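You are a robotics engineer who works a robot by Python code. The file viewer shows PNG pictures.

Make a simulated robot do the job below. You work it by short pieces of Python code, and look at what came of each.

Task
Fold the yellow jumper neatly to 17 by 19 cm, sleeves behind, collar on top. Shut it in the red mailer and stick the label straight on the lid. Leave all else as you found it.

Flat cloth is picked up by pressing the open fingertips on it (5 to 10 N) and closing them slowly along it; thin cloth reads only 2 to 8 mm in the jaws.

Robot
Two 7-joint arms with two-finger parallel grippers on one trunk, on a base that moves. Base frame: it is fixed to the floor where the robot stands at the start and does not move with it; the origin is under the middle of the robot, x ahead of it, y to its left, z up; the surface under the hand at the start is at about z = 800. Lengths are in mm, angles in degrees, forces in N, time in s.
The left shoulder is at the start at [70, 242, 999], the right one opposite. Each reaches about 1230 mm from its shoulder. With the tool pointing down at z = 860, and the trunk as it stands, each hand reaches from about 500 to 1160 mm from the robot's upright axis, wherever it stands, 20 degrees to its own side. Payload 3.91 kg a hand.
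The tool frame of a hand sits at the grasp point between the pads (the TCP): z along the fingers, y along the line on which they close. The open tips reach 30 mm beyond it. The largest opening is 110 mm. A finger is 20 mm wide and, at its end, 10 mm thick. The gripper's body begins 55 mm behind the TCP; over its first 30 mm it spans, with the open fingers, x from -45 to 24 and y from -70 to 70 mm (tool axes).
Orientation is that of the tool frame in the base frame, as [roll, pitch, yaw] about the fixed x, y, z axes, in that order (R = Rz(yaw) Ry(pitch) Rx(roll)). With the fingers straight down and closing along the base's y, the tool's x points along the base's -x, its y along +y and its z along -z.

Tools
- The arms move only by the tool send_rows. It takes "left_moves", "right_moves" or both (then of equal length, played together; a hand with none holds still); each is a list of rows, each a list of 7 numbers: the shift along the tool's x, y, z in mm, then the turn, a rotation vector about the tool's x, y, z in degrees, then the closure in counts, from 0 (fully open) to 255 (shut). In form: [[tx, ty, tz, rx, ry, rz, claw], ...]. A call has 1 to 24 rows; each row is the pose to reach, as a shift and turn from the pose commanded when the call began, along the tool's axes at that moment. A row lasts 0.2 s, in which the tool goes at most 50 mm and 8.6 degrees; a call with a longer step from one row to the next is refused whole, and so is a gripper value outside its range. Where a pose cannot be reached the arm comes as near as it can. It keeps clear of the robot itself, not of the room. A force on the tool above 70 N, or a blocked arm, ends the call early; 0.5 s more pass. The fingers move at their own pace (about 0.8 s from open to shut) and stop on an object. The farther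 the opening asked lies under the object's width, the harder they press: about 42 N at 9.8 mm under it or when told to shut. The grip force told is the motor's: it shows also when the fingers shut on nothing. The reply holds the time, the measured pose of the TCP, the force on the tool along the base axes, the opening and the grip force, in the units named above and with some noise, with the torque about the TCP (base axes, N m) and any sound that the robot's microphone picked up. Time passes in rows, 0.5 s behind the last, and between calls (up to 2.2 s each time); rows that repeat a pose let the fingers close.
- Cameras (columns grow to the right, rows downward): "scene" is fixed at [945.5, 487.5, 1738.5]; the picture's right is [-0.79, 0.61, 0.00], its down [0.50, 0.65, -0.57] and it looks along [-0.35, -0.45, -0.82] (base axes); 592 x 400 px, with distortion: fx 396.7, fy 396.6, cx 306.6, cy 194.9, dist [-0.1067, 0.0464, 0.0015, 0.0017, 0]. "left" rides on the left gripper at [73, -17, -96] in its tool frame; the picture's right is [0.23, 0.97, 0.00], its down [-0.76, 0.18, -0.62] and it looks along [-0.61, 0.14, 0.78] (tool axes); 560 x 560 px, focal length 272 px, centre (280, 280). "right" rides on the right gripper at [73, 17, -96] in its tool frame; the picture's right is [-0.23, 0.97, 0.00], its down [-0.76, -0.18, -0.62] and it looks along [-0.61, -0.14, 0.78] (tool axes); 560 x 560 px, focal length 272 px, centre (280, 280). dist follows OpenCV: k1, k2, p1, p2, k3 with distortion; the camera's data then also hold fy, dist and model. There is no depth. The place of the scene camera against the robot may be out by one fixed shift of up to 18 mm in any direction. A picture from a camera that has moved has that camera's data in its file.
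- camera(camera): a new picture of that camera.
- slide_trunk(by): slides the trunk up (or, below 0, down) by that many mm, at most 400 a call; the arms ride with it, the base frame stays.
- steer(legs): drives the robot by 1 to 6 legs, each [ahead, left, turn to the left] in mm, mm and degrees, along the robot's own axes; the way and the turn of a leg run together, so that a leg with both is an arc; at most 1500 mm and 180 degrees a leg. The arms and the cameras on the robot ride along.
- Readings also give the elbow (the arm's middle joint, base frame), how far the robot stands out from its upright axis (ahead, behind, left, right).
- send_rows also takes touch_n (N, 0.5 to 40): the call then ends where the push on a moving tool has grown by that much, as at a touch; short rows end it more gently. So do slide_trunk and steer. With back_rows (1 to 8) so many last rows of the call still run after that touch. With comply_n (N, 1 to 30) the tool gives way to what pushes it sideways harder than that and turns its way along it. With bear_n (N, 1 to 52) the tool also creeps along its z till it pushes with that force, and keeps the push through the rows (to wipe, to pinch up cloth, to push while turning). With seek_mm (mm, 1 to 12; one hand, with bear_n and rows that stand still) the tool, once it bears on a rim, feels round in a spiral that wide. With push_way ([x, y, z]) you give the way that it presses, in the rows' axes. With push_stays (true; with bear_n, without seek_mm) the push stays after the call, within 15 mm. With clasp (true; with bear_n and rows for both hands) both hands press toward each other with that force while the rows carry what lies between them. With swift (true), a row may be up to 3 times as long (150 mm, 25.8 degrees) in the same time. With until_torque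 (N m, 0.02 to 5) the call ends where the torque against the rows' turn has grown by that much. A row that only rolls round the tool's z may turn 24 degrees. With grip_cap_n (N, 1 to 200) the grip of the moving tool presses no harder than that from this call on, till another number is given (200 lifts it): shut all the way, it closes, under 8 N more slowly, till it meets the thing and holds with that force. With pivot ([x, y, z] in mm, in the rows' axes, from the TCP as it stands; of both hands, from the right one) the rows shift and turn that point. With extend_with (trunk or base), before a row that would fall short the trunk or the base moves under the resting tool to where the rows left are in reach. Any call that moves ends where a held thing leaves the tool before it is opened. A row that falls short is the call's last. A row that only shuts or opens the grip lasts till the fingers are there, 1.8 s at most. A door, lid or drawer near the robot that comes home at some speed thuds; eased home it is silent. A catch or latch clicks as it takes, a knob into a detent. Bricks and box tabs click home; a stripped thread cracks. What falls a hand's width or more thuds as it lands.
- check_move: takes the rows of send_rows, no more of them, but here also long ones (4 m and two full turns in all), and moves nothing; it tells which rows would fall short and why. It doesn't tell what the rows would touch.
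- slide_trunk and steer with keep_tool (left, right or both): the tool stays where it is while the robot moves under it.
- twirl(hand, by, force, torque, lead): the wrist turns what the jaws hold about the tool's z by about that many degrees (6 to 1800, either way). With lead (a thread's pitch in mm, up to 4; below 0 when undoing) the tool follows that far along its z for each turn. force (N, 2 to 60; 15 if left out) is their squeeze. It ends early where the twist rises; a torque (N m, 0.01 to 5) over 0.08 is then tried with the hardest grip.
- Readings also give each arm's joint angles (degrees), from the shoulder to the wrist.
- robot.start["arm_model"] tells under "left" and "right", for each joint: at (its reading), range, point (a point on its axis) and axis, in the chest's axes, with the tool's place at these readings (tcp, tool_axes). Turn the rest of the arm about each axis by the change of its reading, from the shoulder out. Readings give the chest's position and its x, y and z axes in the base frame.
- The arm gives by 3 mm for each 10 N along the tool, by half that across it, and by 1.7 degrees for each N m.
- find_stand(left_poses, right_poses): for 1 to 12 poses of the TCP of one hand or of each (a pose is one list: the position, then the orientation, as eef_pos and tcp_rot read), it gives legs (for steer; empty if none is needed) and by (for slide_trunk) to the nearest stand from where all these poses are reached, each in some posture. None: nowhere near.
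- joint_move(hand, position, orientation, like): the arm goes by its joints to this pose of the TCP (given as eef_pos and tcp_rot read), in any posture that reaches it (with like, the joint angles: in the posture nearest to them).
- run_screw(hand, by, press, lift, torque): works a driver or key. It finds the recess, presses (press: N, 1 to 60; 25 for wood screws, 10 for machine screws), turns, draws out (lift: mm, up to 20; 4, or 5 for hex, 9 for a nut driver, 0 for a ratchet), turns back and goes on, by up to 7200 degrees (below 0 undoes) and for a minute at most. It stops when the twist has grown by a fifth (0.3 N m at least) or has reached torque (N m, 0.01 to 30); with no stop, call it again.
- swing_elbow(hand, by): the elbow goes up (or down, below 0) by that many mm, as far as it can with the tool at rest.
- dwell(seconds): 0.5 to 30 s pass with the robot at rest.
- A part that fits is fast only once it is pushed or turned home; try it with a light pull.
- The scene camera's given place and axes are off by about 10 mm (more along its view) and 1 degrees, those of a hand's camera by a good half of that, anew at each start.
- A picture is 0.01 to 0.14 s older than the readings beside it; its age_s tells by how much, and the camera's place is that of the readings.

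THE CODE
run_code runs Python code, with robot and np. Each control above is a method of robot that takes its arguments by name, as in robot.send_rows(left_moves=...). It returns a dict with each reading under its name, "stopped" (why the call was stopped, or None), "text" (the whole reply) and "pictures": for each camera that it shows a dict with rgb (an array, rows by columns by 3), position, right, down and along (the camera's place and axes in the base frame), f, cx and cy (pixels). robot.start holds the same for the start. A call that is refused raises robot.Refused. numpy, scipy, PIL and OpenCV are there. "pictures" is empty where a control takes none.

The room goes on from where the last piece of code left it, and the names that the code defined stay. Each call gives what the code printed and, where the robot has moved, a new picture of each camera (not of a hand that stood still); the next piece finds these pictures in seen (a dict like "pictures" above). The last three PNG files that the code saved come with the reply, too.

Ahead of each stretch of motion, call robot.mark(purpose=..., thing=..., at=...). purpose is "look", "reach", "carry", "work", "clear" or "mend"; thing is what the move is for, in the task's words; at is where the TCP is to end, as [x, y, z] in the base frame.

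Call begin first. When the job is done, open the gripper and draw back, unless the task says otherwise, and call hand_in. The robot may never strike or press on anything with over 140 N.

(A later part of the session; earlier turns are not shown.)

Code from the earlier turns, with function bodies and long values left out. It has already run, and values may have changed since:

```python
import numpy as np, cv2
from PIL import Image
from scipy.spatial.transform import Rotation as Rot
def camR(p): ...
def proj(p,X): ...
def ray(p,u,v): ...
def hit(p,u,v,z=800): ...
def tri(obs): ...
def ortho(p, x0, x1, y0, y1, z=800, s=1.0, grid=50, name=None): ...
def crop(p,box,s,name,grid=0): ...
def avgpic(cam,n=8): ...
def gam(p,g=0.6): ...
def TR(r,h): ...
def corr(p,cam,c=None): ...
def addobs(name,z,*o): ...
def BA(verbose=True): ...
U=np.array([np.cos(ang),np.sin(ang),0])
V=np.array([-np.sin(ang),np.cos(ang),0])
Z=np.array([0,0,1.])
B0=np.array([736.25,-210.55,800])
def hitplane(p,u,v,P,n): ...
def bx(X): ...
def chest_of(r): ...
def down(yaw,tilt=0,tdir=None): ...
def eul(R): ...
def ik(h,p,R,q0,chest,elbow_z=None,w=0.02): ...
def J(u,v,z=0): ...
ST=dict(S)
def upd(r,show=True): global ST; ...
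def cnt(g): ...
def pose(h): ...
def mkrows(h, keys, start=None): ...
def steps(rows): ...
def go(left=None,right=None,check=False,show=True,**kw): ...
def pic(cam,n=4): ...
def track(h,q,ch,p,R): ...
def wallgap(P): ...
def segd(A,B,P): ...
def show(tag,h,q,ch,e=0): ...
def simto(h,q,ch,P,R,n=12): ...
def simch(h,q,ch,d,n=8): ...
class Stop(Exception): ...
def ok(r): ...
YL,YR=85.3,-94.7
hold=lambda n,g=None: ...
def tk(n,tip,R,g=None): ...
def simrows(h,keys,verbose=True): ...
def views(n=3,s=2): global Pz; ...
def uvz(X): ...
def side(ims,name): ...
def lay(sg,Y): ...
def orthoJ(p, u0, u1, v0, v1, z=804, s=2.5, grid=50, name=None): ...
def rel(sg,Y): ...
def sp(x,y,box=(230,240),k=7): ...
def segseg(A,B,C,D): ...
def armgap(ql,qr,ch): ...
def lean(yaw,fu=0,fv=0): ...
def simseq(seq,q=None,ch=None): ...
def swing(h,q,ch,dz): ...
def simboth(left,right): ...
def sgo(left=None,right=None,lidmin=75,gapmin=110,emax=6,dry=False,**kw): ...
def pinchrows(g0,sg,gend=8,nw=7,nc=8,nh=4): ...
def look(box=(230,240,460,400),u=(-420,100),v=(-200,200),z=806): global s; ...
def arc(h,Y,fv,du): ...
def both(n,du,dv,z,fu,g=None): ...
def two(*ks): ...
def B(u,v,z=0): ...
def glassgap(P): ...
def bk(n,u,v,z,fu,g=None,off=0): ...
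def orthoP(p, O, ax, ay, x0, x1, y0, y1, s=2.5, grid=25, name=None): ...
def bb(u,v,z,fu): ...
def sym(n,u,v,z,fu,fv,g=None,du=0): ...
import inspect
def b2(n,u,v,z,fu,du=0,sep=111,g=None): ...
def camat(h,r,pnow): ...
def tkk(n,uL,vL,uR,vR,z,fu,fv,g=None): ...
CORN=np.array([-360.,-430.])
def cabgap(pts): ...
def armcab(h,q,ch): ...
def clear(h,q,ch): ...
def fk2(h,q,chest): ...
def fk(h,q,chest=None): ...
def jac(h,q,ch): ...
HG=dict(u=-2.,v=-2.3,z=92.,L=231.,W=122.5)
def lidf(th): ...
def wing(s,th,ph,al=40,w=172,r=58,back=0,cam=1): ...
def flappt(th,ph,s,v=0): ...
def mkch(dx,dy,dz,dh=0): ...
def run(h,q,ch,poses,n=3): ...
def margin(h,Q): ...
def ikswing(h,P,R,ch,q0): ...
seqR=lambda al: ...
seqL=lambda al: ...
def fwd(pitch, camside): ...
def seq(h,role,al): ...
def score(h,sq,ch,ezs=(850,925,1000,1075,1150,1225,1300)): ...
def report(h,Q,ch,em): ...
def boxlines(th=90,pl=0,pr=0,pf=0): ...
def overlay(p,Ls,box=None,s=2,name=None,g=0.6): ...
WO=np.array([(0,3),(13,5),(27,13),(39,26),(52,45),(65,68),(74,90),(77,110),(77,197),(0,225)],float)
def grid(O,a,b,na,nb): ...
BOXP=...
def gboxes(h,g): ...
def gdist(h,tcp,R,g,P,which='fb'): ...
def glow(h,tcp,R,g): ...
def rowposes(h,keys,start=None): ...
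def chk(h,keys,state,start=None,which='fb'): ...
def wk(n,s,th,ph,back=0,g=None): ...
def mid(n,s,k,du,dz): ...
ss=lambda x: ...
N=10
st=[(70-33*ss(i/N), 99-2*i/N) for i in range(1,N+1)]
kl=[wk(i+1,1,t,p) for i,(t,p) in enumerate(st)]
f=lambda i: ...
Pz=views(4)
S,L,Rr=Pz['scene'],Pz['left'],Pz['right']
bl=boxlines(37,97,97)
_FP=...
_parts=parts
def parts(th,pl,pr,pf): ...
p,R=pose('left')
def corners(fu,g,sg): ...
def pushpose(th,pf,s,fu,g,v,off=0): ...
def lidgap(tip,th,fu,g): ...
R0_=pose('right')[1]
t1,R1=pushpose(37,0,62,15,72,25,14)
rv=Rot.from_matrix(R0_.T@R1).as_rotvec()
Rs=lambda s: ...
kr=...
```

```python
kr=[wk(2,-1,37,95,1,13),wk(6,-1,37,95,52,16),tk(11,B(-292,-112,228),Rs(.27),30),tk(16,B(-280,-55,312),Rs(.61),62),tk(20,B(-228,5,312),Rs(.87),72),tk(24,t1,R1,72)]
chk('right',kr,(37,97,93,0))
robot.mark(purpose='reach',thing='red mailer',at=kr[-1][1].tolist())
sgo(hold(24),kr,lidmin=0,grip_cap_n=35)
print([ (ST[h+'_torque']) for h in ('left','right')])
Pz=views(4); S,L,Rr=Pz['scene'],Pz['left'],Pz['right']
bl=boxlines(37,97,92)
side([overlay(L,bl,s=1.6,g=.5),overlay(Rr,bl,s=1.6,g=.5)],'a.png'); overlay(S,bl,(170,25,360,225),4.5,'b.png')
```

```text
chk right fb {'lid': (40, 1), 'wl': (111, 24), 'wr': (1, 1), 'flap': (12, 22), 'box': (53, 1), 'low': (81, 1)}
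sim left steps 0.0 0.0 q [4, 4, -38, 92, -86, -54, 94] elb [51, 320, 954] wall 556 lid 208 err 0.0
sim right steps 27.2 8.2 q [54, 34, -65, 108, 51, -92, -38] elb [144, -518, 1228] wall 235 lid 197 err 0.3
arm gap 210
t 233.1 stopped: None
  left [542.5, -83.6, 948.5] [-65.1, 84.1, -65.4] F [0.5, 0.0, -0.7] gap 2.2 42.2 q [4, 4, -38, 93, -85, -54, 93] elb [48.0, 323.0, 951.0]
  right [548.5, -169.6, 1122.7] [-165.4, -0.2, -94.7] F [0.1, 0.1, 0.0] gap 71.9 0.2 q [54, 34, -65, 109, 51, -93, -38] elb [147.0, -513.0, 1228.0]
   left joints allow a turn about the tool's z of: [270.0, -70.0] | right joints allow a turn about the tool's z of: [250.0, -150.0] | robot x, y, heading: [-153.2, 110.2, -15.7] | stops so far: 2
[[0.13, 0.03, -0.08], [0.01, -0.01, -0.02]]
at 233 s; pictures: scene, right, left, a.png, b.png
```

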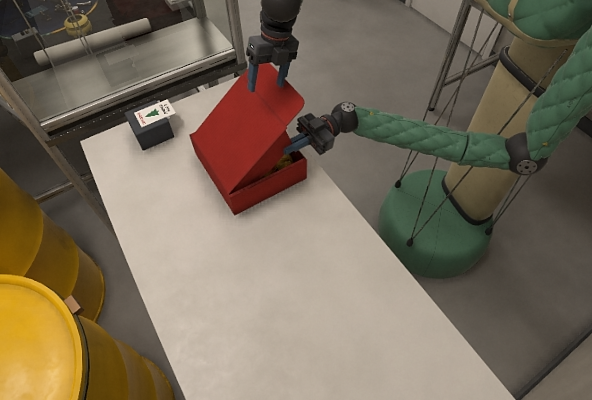

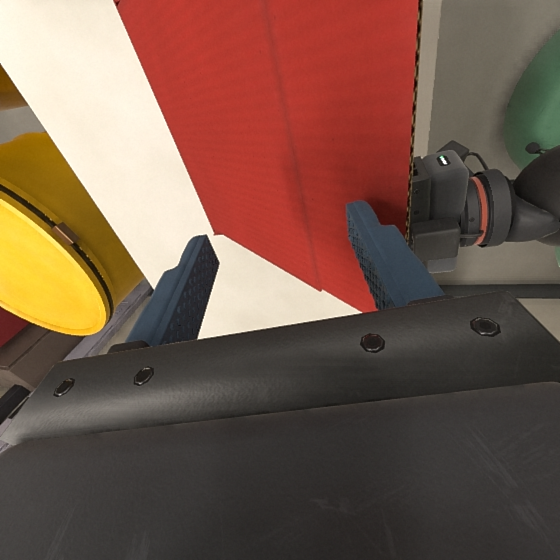

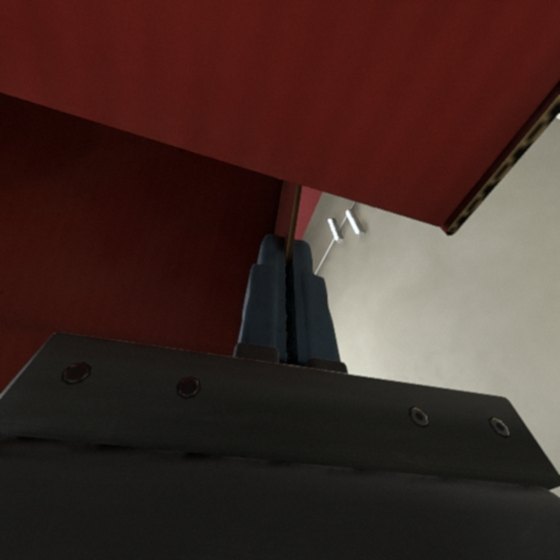

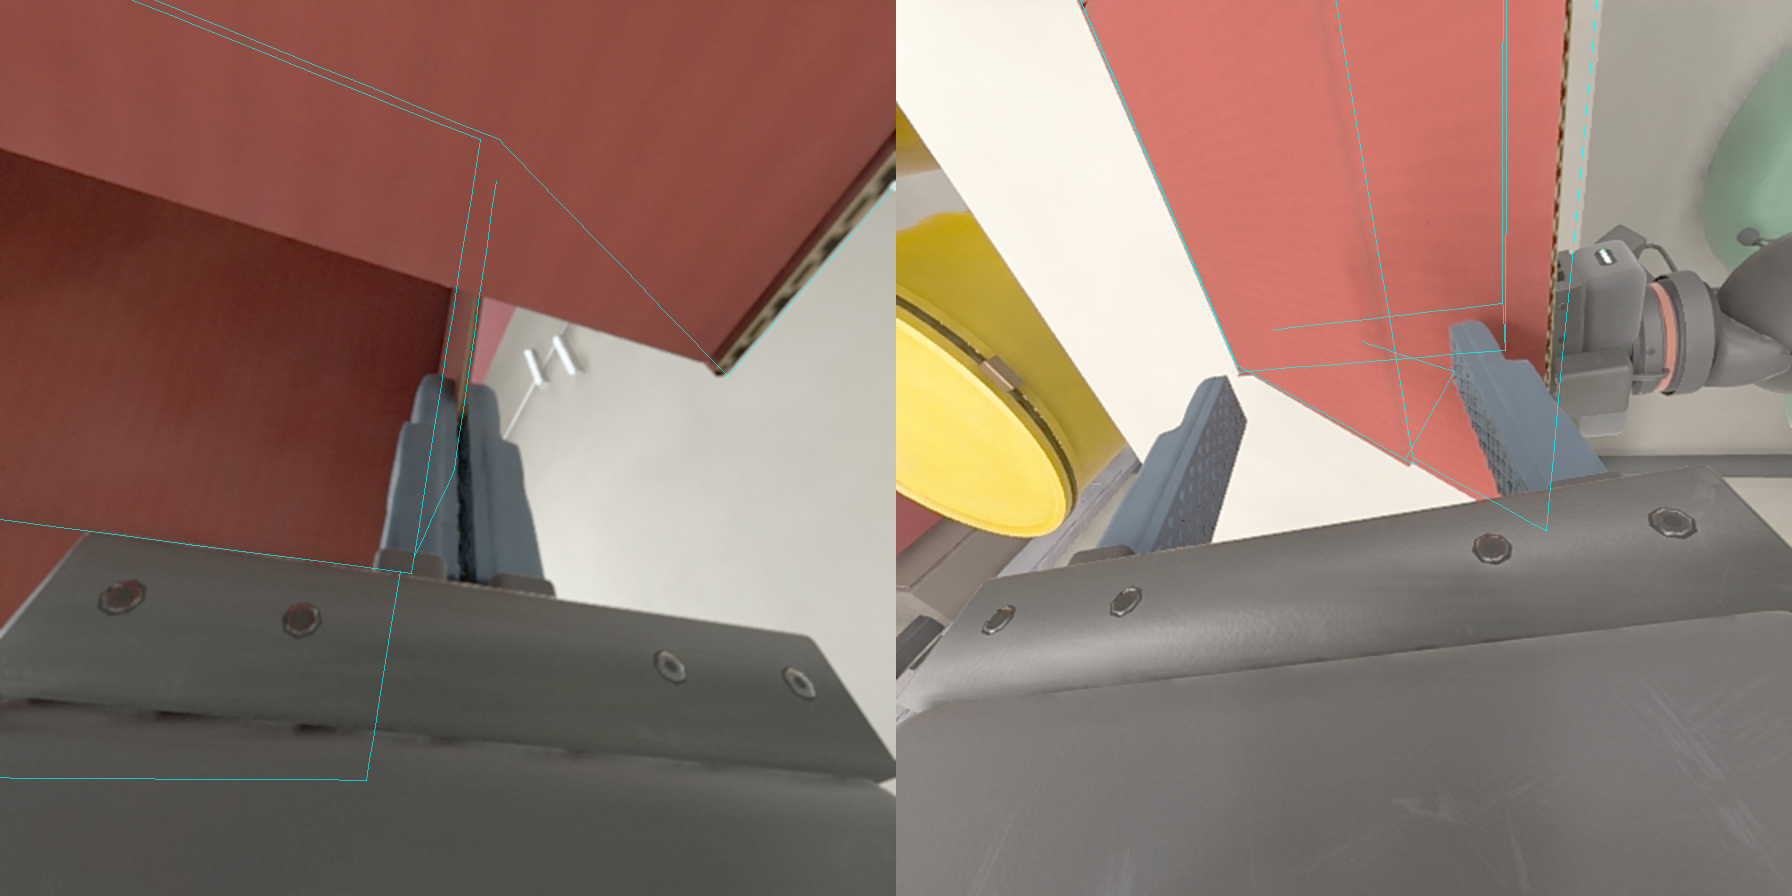

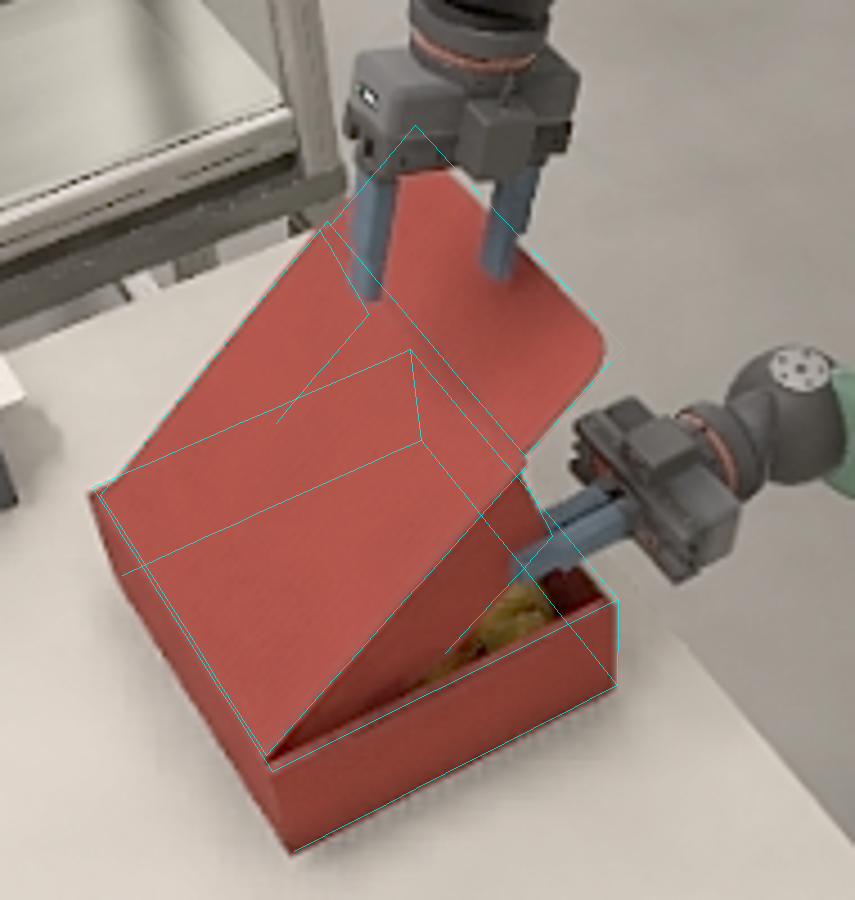

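```python
N=20
kr=[tk(2,*pushpose(37,0,60,15,72,25,2),72)]
for i in range(3,N+1):
    x=(i-2)/(N-2); kr.append(tk(i,*pushpose(37,89*x,60-6*x,15+8*x,72,25),72))
robot.mark(purpose='work',thing='red mailer',at=kr[-1][1].tolist())
sgo(None,kr,lidmin=0,touch_n=9)
print([ (ST[h+'_torque']) for h in ('left','right')])
Pz=views(4); S,L,Rr=Pz['scene'],Pz['left'],Pz['right']
bl=boxlines(37,97,92,89)
side([overlay(L,bl,s=1.6,g=.5),overlay(Rr,bl,s=1.6,g=.5)],'a.png'); overlay(S,bl,(170,25,360,225),4.5,'b.png')
```

```text
sim right steps 7.4 0.4 q [48, 36, -68, 108, 38, -81, -36] elb [109, -520, 1189] wall 234 lid 200 err 0.1
arm gap 166
t 237.7 stopped: None
  left [543.5, -83.4, 948.3] [-64.2, 84.2, -64.2] F [2.9, 0.7, -1.5] gap 2.2 41.9 q [4, 4, -38, 93, -85, -54, 93] elb [49.0, 321.0, 951.0]
  right [539.7, -170.9, 1035.6] [-157.6, -0.1, -94.4] F [-3.0, -0.9, 3.3] gap 72.2 1.7 q [48, 36, -68, 108, 38, -82, -36] elb [107.0, -515.0, 1190.0]
   right joints allow a turn about the tool's z of: [220.0, -180.0] | robot x, y, heading: [-153.2, 110.2, -15.7] | stops so far: 2
[[0.12, -0.21, 0.1], [-0.02, 0.23, 0.0]]
at 238 s; pictures: scene, right, a.png, b.png
```

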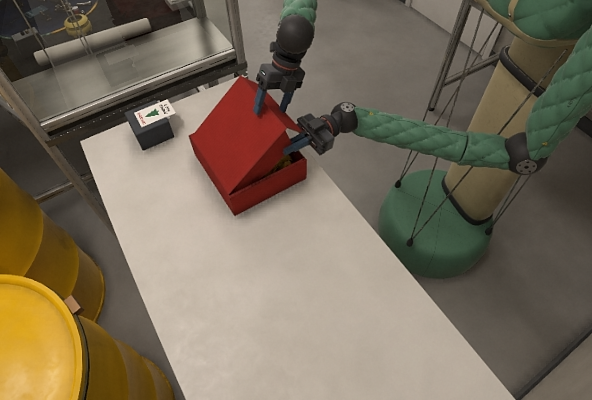

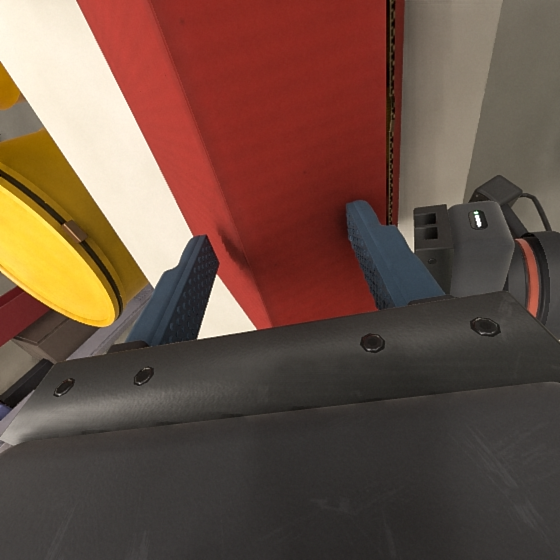

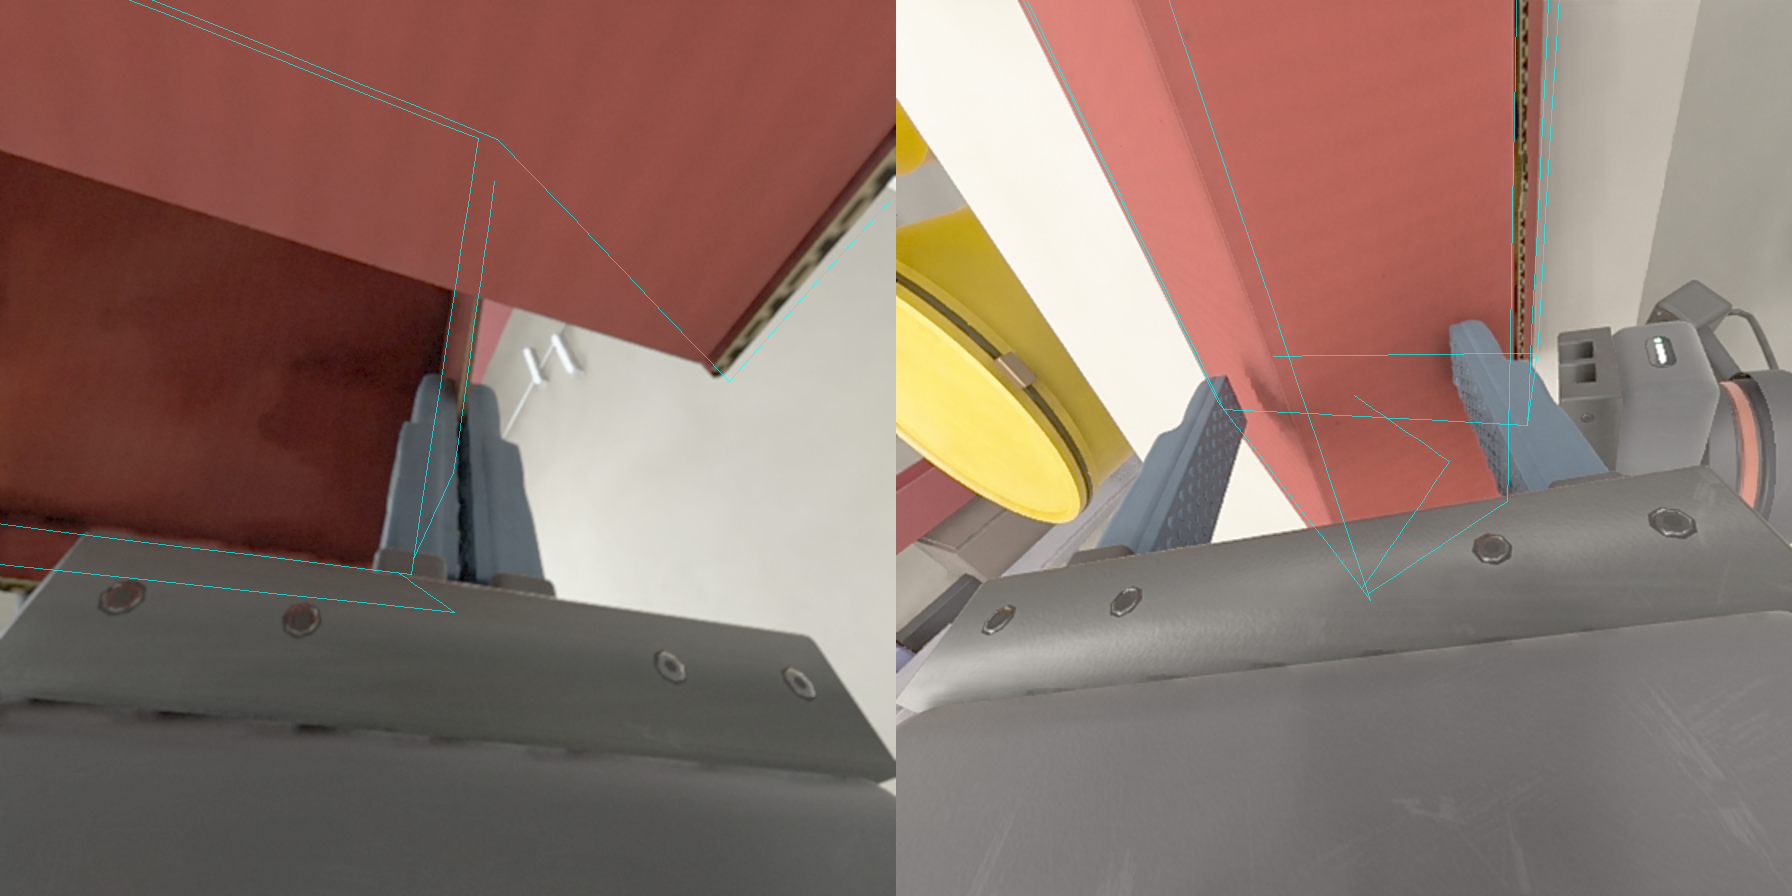

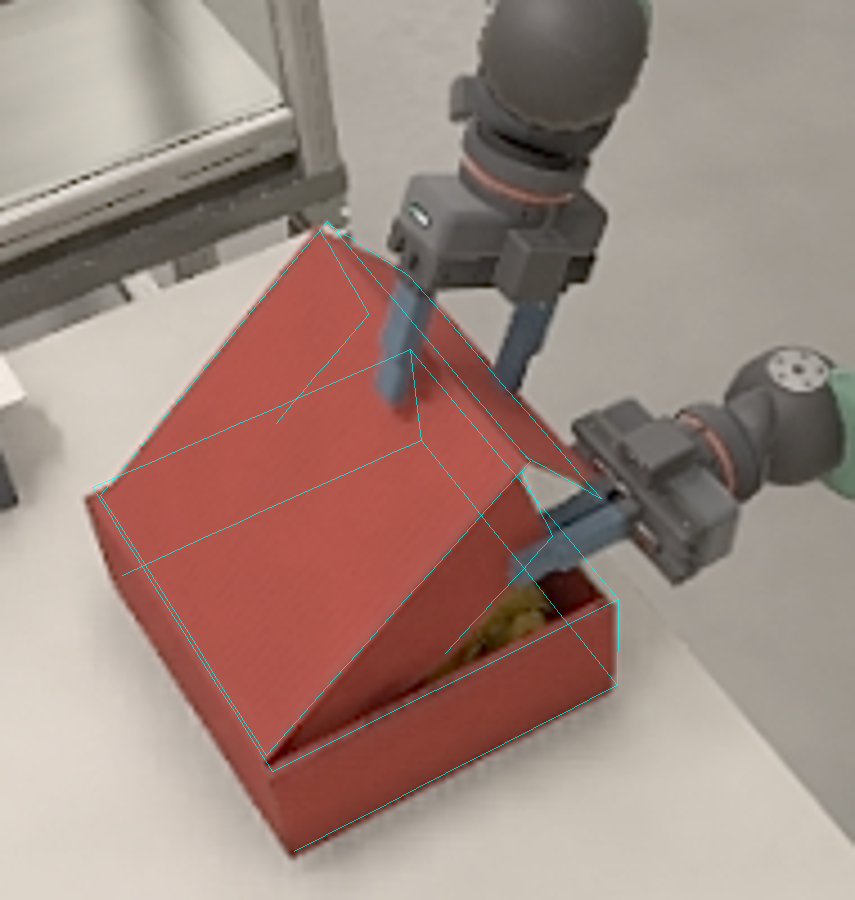

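```python
from scipy.optimize import minimize
BP=dict(du=0.,dv=0.,yaw=0.)
_an=np.radians(np.linspace(0,90,5))
FO=np.array([(116,0)]+[(96+20*np.cos(a),60+19*np.sin(a)) for a in _an]+[(-96-20*np.sin(a),60+19*np.cos(a)) for a in _an]+[(-116,0)])
def solids(th,pl,pr,pf):
    H,ew,n=lidf(th); W=HG['W']; o=[]
    o.append([B(u,v,z) for u in (0,-239) for v in (131,-134.5) for z in (0,89.5)])
    o.append([H+s*(W+1)*V+w*ew+t*n for s in (1,-1) for w in (0,HG['L']+1) for t in (-1.4,1.4)])
    for s,ph in ((1,pl),(-1,pr)):
        p=np.radians(ph); er=s*np.cos(p)*V+np.sin(p)*n; o.append([H+s*(W+t)*V+r*er+w*ew for r,w in WO for t in (-1.3,1.3)])
    if pf is not None:
        c,d,out=flappt(th,pf,0); o.append([c+v*V+s*d+t*out for v,s in FO for t in (-1.4,1.4)])
    return [np.array(x) for x in o]
def move(P,du,dv,yaw):
    C=B(-120,-2,0); return (P-C)@Rot.from_euler('z',yaw,degrees=True).as_matrix().T+C+du*U+dv*V
def rend(p,sol,box,s=4):
    im=np.zeros(((box[3]-box[1])*s,(box[2]-box[0])*s),np.uint8)
    for P in sol:
        uv=proj(p,P); uv=uv[(uv>-5000).all(1)]
        if len(uv)<3: continue
        uv=np.clip((uv+.5-box[:2])*s-.5,-2e4,2e4); h=cv2.convexHull((uv*16).astype(np.int32)); cv2.fillConvexPoly(im,h,255,cv2.LINE_8,4)
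    return cv2.resize(im,(box[2]-box[0],box[3]-box[1]),interpolation=cv2.INTER_AREA)/255.
def robotsol():
    o=[]
    for h in ('left','right'):
        p,R=pose(h)
        for v in gboxes(h,ST[h+'_finger_gap']).values():
            for lo,hi in v: o.append(np.array([p+R@np.array([x,y,z]) for x in (lo[0]-4,hi[0]+4) for y in (lo[1]-4,hi[1]+4) for z in (lo[2]-4,hi[2]+4)]))
        t,R,pts=fk(h,np.array(ST[h+'_joint angles']),chest_of(ST)); cube=np.array([(a,b,c) for a in (-50,50) for b in (-50,50) for c in (-50,50)])
        o.append(np.r_[pts[3]+cube,pts[5]+cube])
    return o
def fitbox(S,x0,free,box=(165,55,345,235),name=None):
    rgb=S['rgb'][box[1]:box[3],box[0]:box[2]].astype(float); lin=(rgb/255)**2.2
    sat=(rgb[...,0]-rgb[...,2])/(rgb[...,0]+1); A=np.clip((sat-.17)/(.62-.17),0,1); A=np.clip(A*1.0,0,1)
    bg=cv2.dilate((rgb[...,2]*(sat<.25)).astype(np.uint8),np.ones((5,5))).astype(float)
    fg=cv2.erode(np.where(sat>.5,rgb[...,2],255).astype(np.uint8),np.ones((5,5))).astype(float)
    edge=(bg>0)&(fg<255)&(bg-fg>25); A=np.where(edge,np.clip((bg-rgb[...,2])/np.maximum(bg-fg,1),0,1),A>0.5)
    Wt=cv2.dilate((rend(S,robotsol(),np.array(box))>0).astype(np.uint8),np.ones((3,3)))==0
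    x=dict(x0)
    def f(z):
        x.update(zip(free,z)); M=rend(S,[move(P,x['du'],x['dv'],x['yaw']) for P in solids(x['th'],x['pl'],x['pr'],x['pf'])],np.array(box),6)
        return (Wt*(cv2.GaussianBlur(M,(0,0),.7)-A)**2).sum()
    z0=np.array([x0[k] for k in free],float)
    r=minimize(f,z0,method='Nelder-Mead',options=dict(initial_simplex=np.r_[[z0],z0+np.diag([2. if k!='yaw' else .7 for k in free])],xatol=.05,fatol=.01,maxfev=500)); f(r.x)
    if name: 
        M=rend(S,[move(P,x['du'],x['dv'],x['yaw']) for P in solids(x['th'],x['pl'],x['pr'],x['pf'])],np.array(box),6)
        Image.fromarray((np.dstack([A,M,Wt*0.5])*255).astype(np.uint8)).resize((900,900),Image.NEAREST).save(name)
    return {k:(None if v is None else round(float(v),2)) for k,v in x.items()},round(r.fun,1)
S=pic('scene',12)
print(fitbox(S,dict(du=3,dv=0,yaw=0,th=37,pl=97,pr=90,pf=87),['du','dv','yaw','th','pf'],name='a.png'))
```

```text
({'du': 6.58, 'dv': 3.83, 'yaw': 0.65, 'th': 36.61, 'pl': 97.0, 'pr': 90.0, 'pf': 82.16}, np.float64(246.2))
at 238 s; pictures: a.png
```

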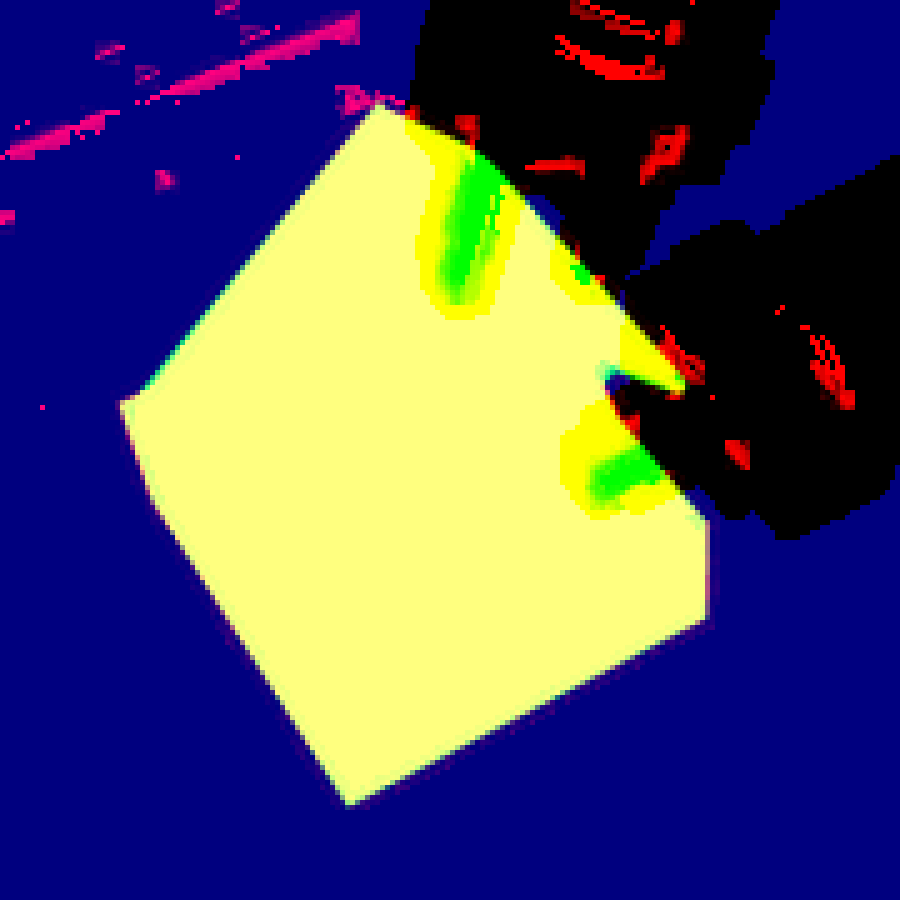

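```python
from scipy import ndimage as ndi
def alpha(S,box):
    rgb=S['rgb'][box[1]:box[3],box[0]:box[2]].astype(float)
    c=rgb[...,0]-1.06*rgb[...,1]; core=(c/(rgb[...,0]+1)>.5)&(rgb[...,0]>35); core=ndi.binary_fill_holes(core)
    lab,nn=ndi.label(core); core=lab==(np.argmax(np.bincount(lab.ravel())[1:])+1)
    inn=ndi.binary_erosion(core,iterations=1); idx=ndi.distance_transform_edt(~inn,return_distances=False,return_indices=True)
    fg=ndi.median_filter(c,3)[idx[0],idx[1]]
    A=np.clip(c/np.maximum(fg,10),0,1); A[inn]=1; A[~ndi.binary_dilation(core,iterations=3)]=0
    return A
def fitbox(S,x0,free,box=(165,55,345,235),name=None):
    A=alpha(S,box); Wt=cv2.dilate((rend(S,robotsol(),np.array(box))>0).astype(np.uint8),np.ones((3,3)))==0
    x=dict(x0); mk=lambda: rend(S,[move(P,x['du'],x['dv'],x['yaw']) for P in solids(x['th'],x['pl'],x['pr'],x['pf'])],np.array(box),6)
    def f(z):
        x.update(zip(free,z)); return (Wt*(cv2.GaussianBlur(mk(),(0,0),.7)-A)**2).sum()
    z0=np.array([x0[k] for k in free],float)
    r=minimize(f,z0,method='Nelder-Mead',options=dict(initial_simplex=np.r_[[z0],z0+np.diag([2. if k!='yaw' else .7 for k in free])],xatol=.05,fatol=.01,maxfev=500)); f(r.x)
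    if name: Image.fromarray((np.dstack([A,mk(),Wt*0.5])*255).astype(np.uint8)).resize((900,900),Image.NEAREST).save(name)
    return {k:(None if v is None else round(float(v),2)) for k,v in x.items()},round(r.fun,1)
print(fitbox(S,dict(du=3,dv=0,yaw=0,th=37,pl=97,pr=90,pf=87),['du','dv','yaw','th','pf'],name='a.png'))
Rr=pic('right',6)
x=dict(du=3.5,dv=1,yaw=.4)
overlay(Rr,[move(np.array(l),**x) for l in boxlines(37,97,90,86)],(60,0,460,340),2.6,'b.png')
```

```text
({'du': 6.52, 'dv': 3.52, 'yaw': 0.74, 'th': 36.49, 'pl': 97.0, 'pr': 90.0, 'pf': 81.9}, np.float64(136.2))
at 238 s; pictures: a.png, b.png
```

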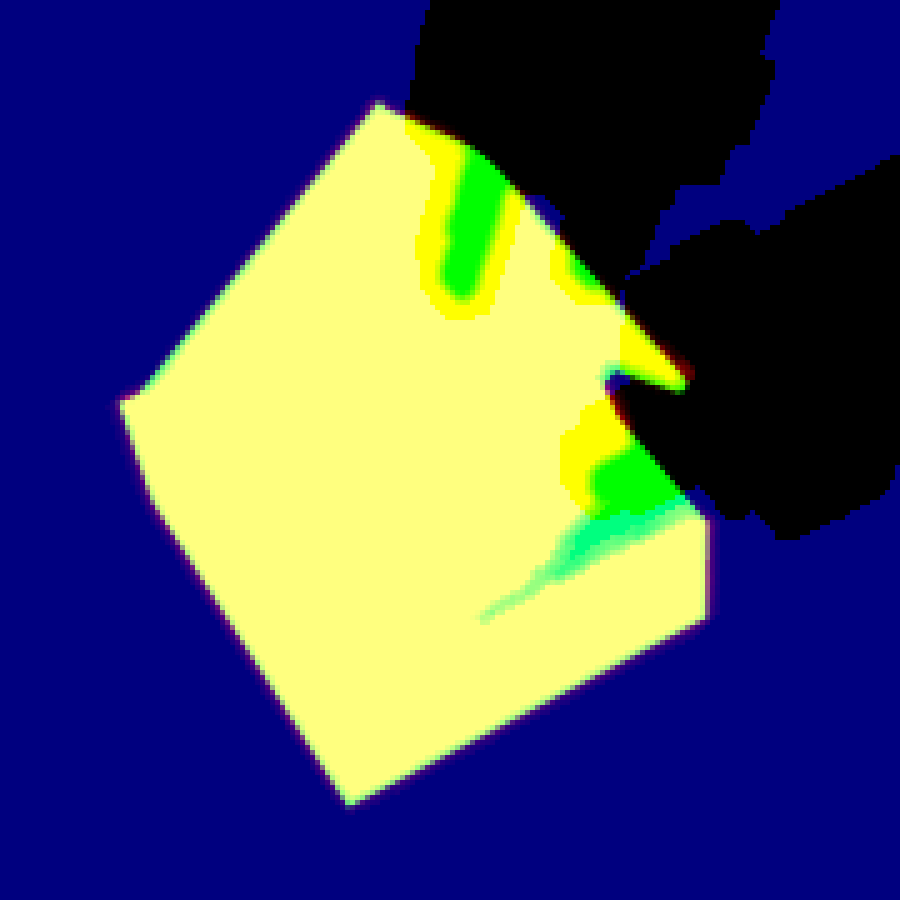

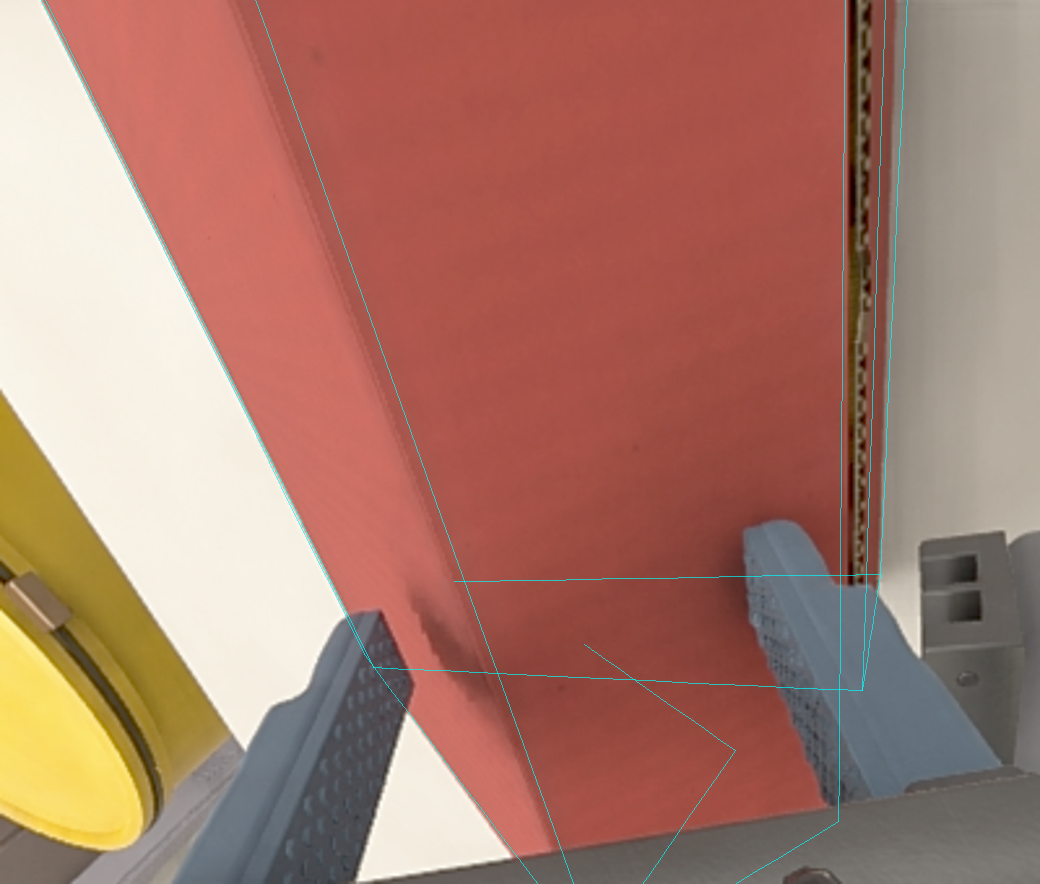

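```python
B0T,UT,VT=B0.copy(),U.copy(),V.copy(); YL0,YR0=YL,YR; BOXP0=BOXP.copy(); NB=40*14*2+36*14*2+72
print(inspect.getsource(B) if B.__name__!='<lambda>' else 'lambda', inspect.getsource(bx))
def T(u,v,z): return B0T+u*UT+v*VT+z*Z
def tx(X): d=np.array(X)-B0T; return np.array([d@UT,d@VT,d[2]])
def shiftbox(du,dv,yaw):
    global B0,U,V,YL,YR,BOXP
    BOXP=np.r_[move(BOXP[:NB],du,dv,yaw),BOXP[NB:]]
    n0=move(B0[None],du,dv,yaw)[0]; M=Rot.from_euler('z',yaw,degrees=True).as_matrix()
    B0,U,V=n0,M@U,M@V; YL+=yaw; YR+=yaw
    print('box frame',np.round(tx(B0),1),'yaw',round(YL-YL0,2))
def cabgap(pts):
    P=np.array(pts); u=(P-B0T)@UT; v=(P-B0T)@VT
    du=np.maximum(CORN[0]-u,0); dv=np.maximum(v-CORN[1],0); d=np.hypot(du,dv)
    ins=(du==0)&(dv==0); d[ins]=-np.minimum(u-CORN[0],CORN[1]-v)[ins]
    return d.min()
shiftbox(5.5,2,0.6); print(B(0,0,0),B0)
p,R=pose('right'); tip=p+30*R[:,2]; print('right tip',np.round(bx(tip),1),'far finger gap',lidgap(tip,36.6,22.4,72))
c,d,o=flappt(36.6,85,0); print('near finger to flap',min((tip+k-c)@o for k in corners(22.4,72,1)[0])-1.5)
pl,Rl=pose('left'); tl=pl+30*Rl[:,2]
Rb=lean(YL,0,-20); rv=Rot.from_matrix(Rl.T@Rb).as_rotvec(); print(np.degrees(np.linalg.norm(rv)))
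RL=lambda s:Rl@Rot.from_rotvec(rv*s).as_matrix()
kl=[tk(2,tl,Rl,0),tk(4,tl-1*Rl[:,2],Rl,13),tk(8,tl-46*Rl[:,2]+4*V,Rl,15),tk(13,B(-225,185,165),RL(.2),30),tk(18,B(-130,205,170),RL(.5),60),tk(24,B(10,160,150),RL(.85),60)]
kr=[tk(3,tip-3.5*R[:,1]*np.sign(R[:,1]@U),R,65),tk(24,tip-3.5*R[:,1]*np.sign(R[:,1]@U),R,65)]
chk('left',kl,(36.6,90,90,85)); sgo(kl,kr,dry=True)
Q,em=run('left',np.array(ST['left_joint angles']),chest_of(ST),[(k[1]+30*k[2][:,2],k[2]) for k in kl]+[(B(50,40,55),Rb)]); print(report('left',Q,chest_of(ST),em))
```

```text
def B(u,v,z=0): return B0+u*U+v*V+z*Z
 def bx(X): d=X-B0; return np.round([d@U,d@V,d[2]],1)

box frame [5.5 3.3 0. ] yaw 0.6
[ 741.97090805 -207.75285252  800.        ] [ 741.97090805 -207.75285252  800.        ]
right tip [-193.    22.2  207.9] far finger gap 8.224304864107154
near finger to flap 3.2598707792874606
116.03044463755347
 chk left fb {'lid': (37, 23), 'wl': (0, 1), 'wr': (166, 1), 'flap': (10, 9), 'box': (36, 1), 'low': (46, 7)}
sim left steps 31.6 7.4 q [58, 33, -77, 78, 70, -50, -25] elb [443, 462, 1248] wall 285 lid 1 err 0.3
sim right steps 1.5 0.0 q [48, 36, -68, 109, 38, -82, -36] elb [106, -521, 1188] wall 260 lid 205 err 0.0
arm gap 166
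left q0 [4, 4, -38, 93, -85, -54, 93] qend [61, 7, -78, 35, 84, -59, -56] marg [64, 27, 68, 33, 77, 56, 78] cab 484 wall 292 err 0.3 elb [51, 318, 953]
at 238 s; pictures: none, as the robot has not moved
```

```python
yy=R[:,1]*np.sign(R[:,1]@U)
kr=[tk(3,tip-4.5*yy,R,63),tk(24,tip-4.5*yy,R,63)]
robot.mark(purpose='reach',thing='red mailer',at=(B(50,40,55)-30*Rb[:,2]).tolist())
sgo(kl,kr,lidmin=0)
print([ (ST[h+'_torque']) for h in ('left','right')])
Pz=views(6); S,L,Rr=Pz['scene'],Pz['left'],Pz['right']
print(fitbox(S,dict(du=1,dv=1,yaw=0,th=36.5,pl=90,pr=90,pf=82),['du','dv','yaw','th','pf']))
bl=boxlines(36.6,90,90,82)
side([overlay(L,bl,s=1.6,g=.6),overlay(Rr,bl,s=1.6,g=.6)],'a.png'); overlay(S,bl,(160,35,350,235),4.5,'b.png')
```

```text
sim left steps 31.6 7.4 q [58, 33, -77, 78, 70, -50, -25] elb [443, 462, 1248] wall 285 lid 1 err 0.3
sim right steps 1.9 0.0 q [48, 36, -68, 109, 38, -82, -36] elb [105, -521, 1188] wall 260 lid 206 err 0.0
arm gap 165
t 243.5 stopped: None
  left [757.2, -34.5, 976.0] [171.9, 30.0, 94.8] F [0.5, 0.2, 0.0] gap 60.3 0.0 q [59, 34, -78, 79, 71, -49, -25] elb [444.0, 470.0, 1251.0]
  right [537.1, -169.7, 1034.1] [-157.2, 0.1, -94.9] F [-0.4, -0.2, 1.8] gap 62.0 0.2 q [47, 36, -68, 109, 38, -82, -36] elb [102.0, -517.0, 1189.0]
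   left joints allow a turn about the tool's z of: [150.0, -240.0] | right joints allow a turn about the tool's z of: [220.0, -180.0] | robot x, y, heading: [-153.2, 110.2, -15.7] | stops so far: 2
[[-0.03, 0.06, -0.04], [-0.03, 0.06, -0.03]]
({'du': 14.32, 'dv': -8.41, 'yaw': 2.45, 'th': 29.32, 'pl': 90.0, 'pr': 90.0, 'pf': 64.32}, np.float64(94.3))
at 244 s; pictures: scene, right, left, a.png, b.png
```

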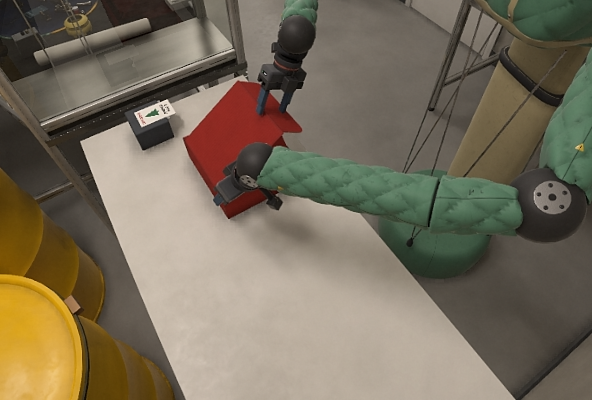

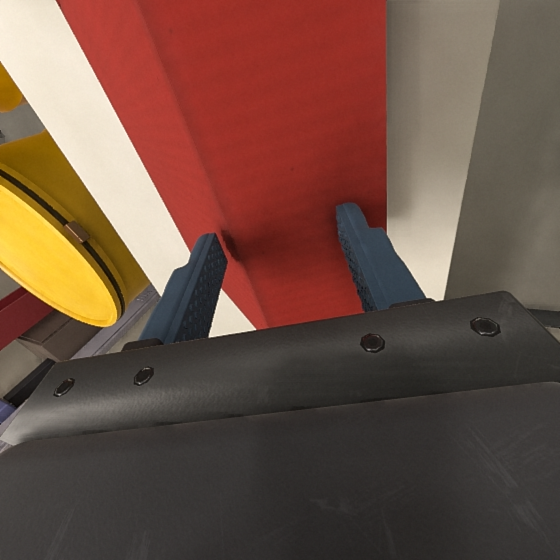

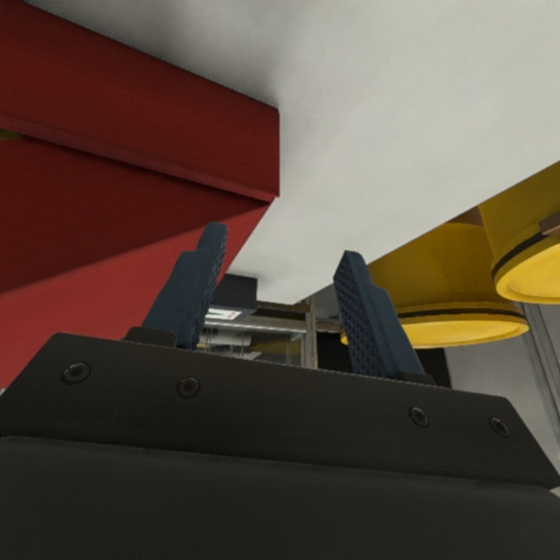

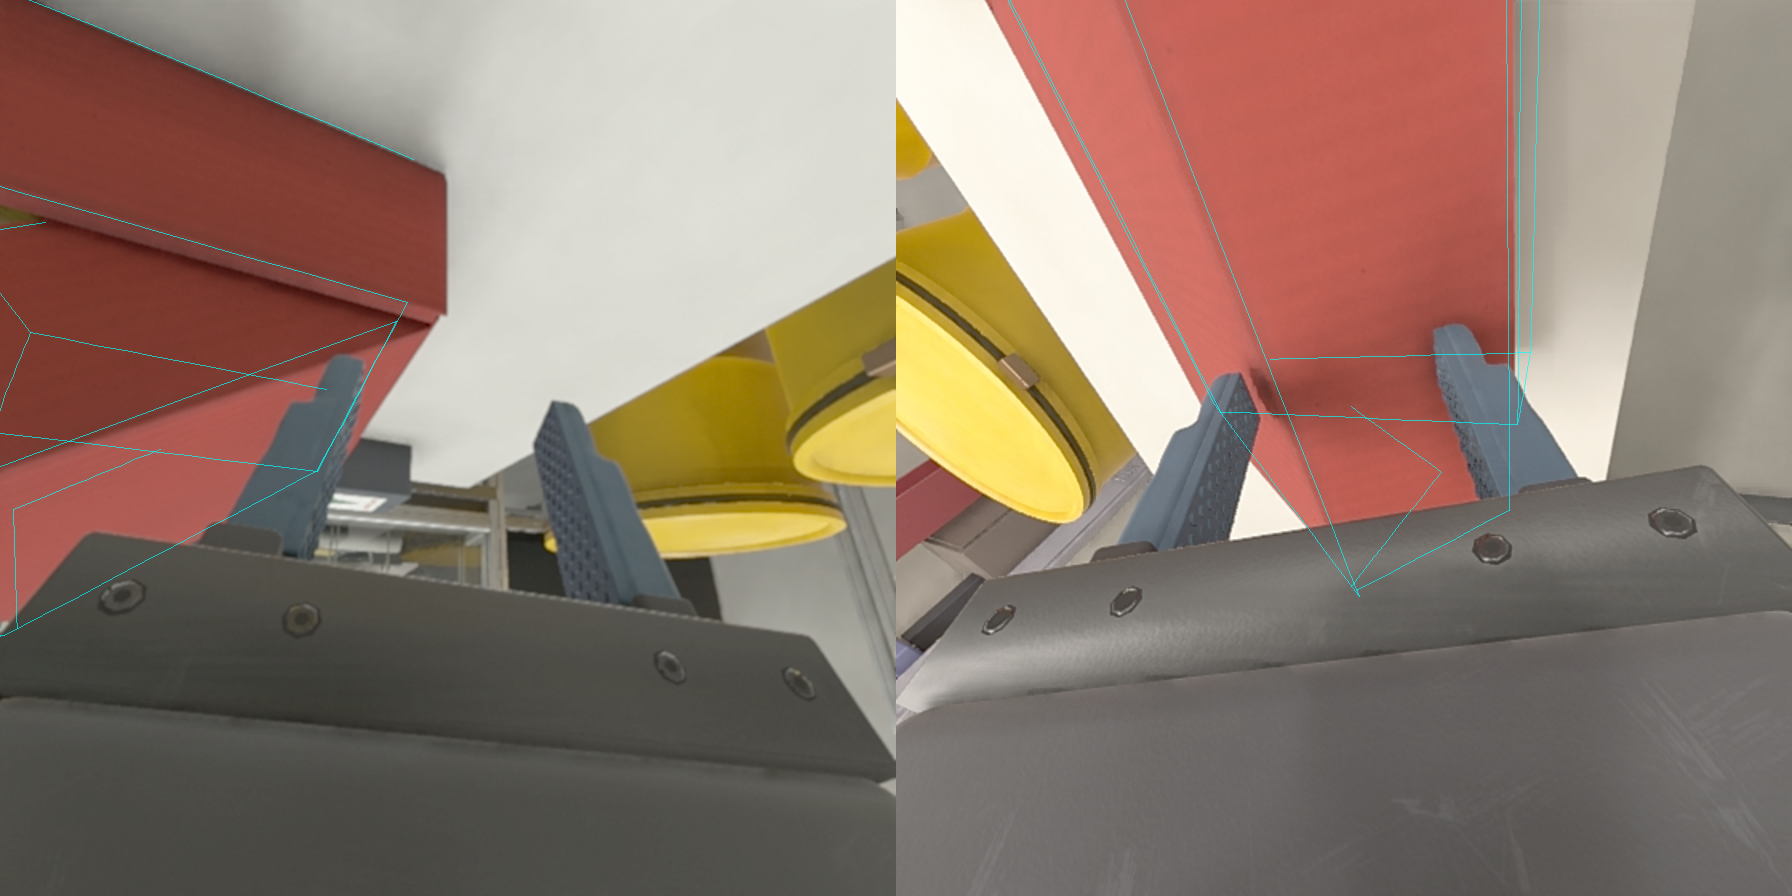

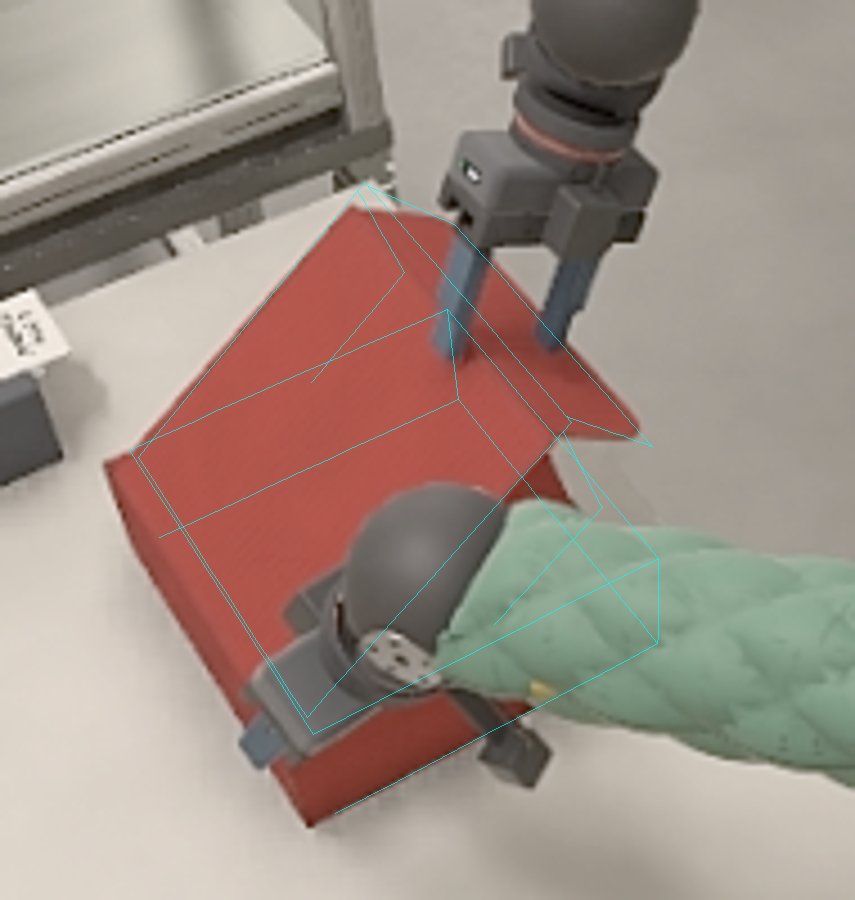

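```python
shiftbox(13.6,-9.3,2.4)
bl=boxlines(29.3,90,90,64.3)
side([overlay(L,bl,(0,0,400,400),s=2.2,g=.6),overlay(Rr,bl,(40,0,440,400),s=2.2,g=.6)],'a.png')
p,R=pose('right'); tip=p+30*R[:,2]; print('right tip',np.round(bx(tip),1),'far finger gap',lidgap(tip,29.3,22.8,62))
c,d,o=flappt(29.3,64.3,0); print('near finger to flap',[((tip+k-c)@o-1.5,(tip+k-c)@d) for k in corners(22.8,62,1)[0]])
```

```text
box frame [18.9 -0.9  0. ] yaw 3.0
right tip [-207.5   36.2  206.4] far finger gap 21.942394371297553
near finger to flap [(np.float64(7.916415274482464), np.float64(32.809995390964254)), (np.float64(10.029663239036314), np.float64(42.5841543338252)), (np.float64(31.057254699946007), np.float64(45.199569664720066))]
at 244 s; pictures: a.png
```

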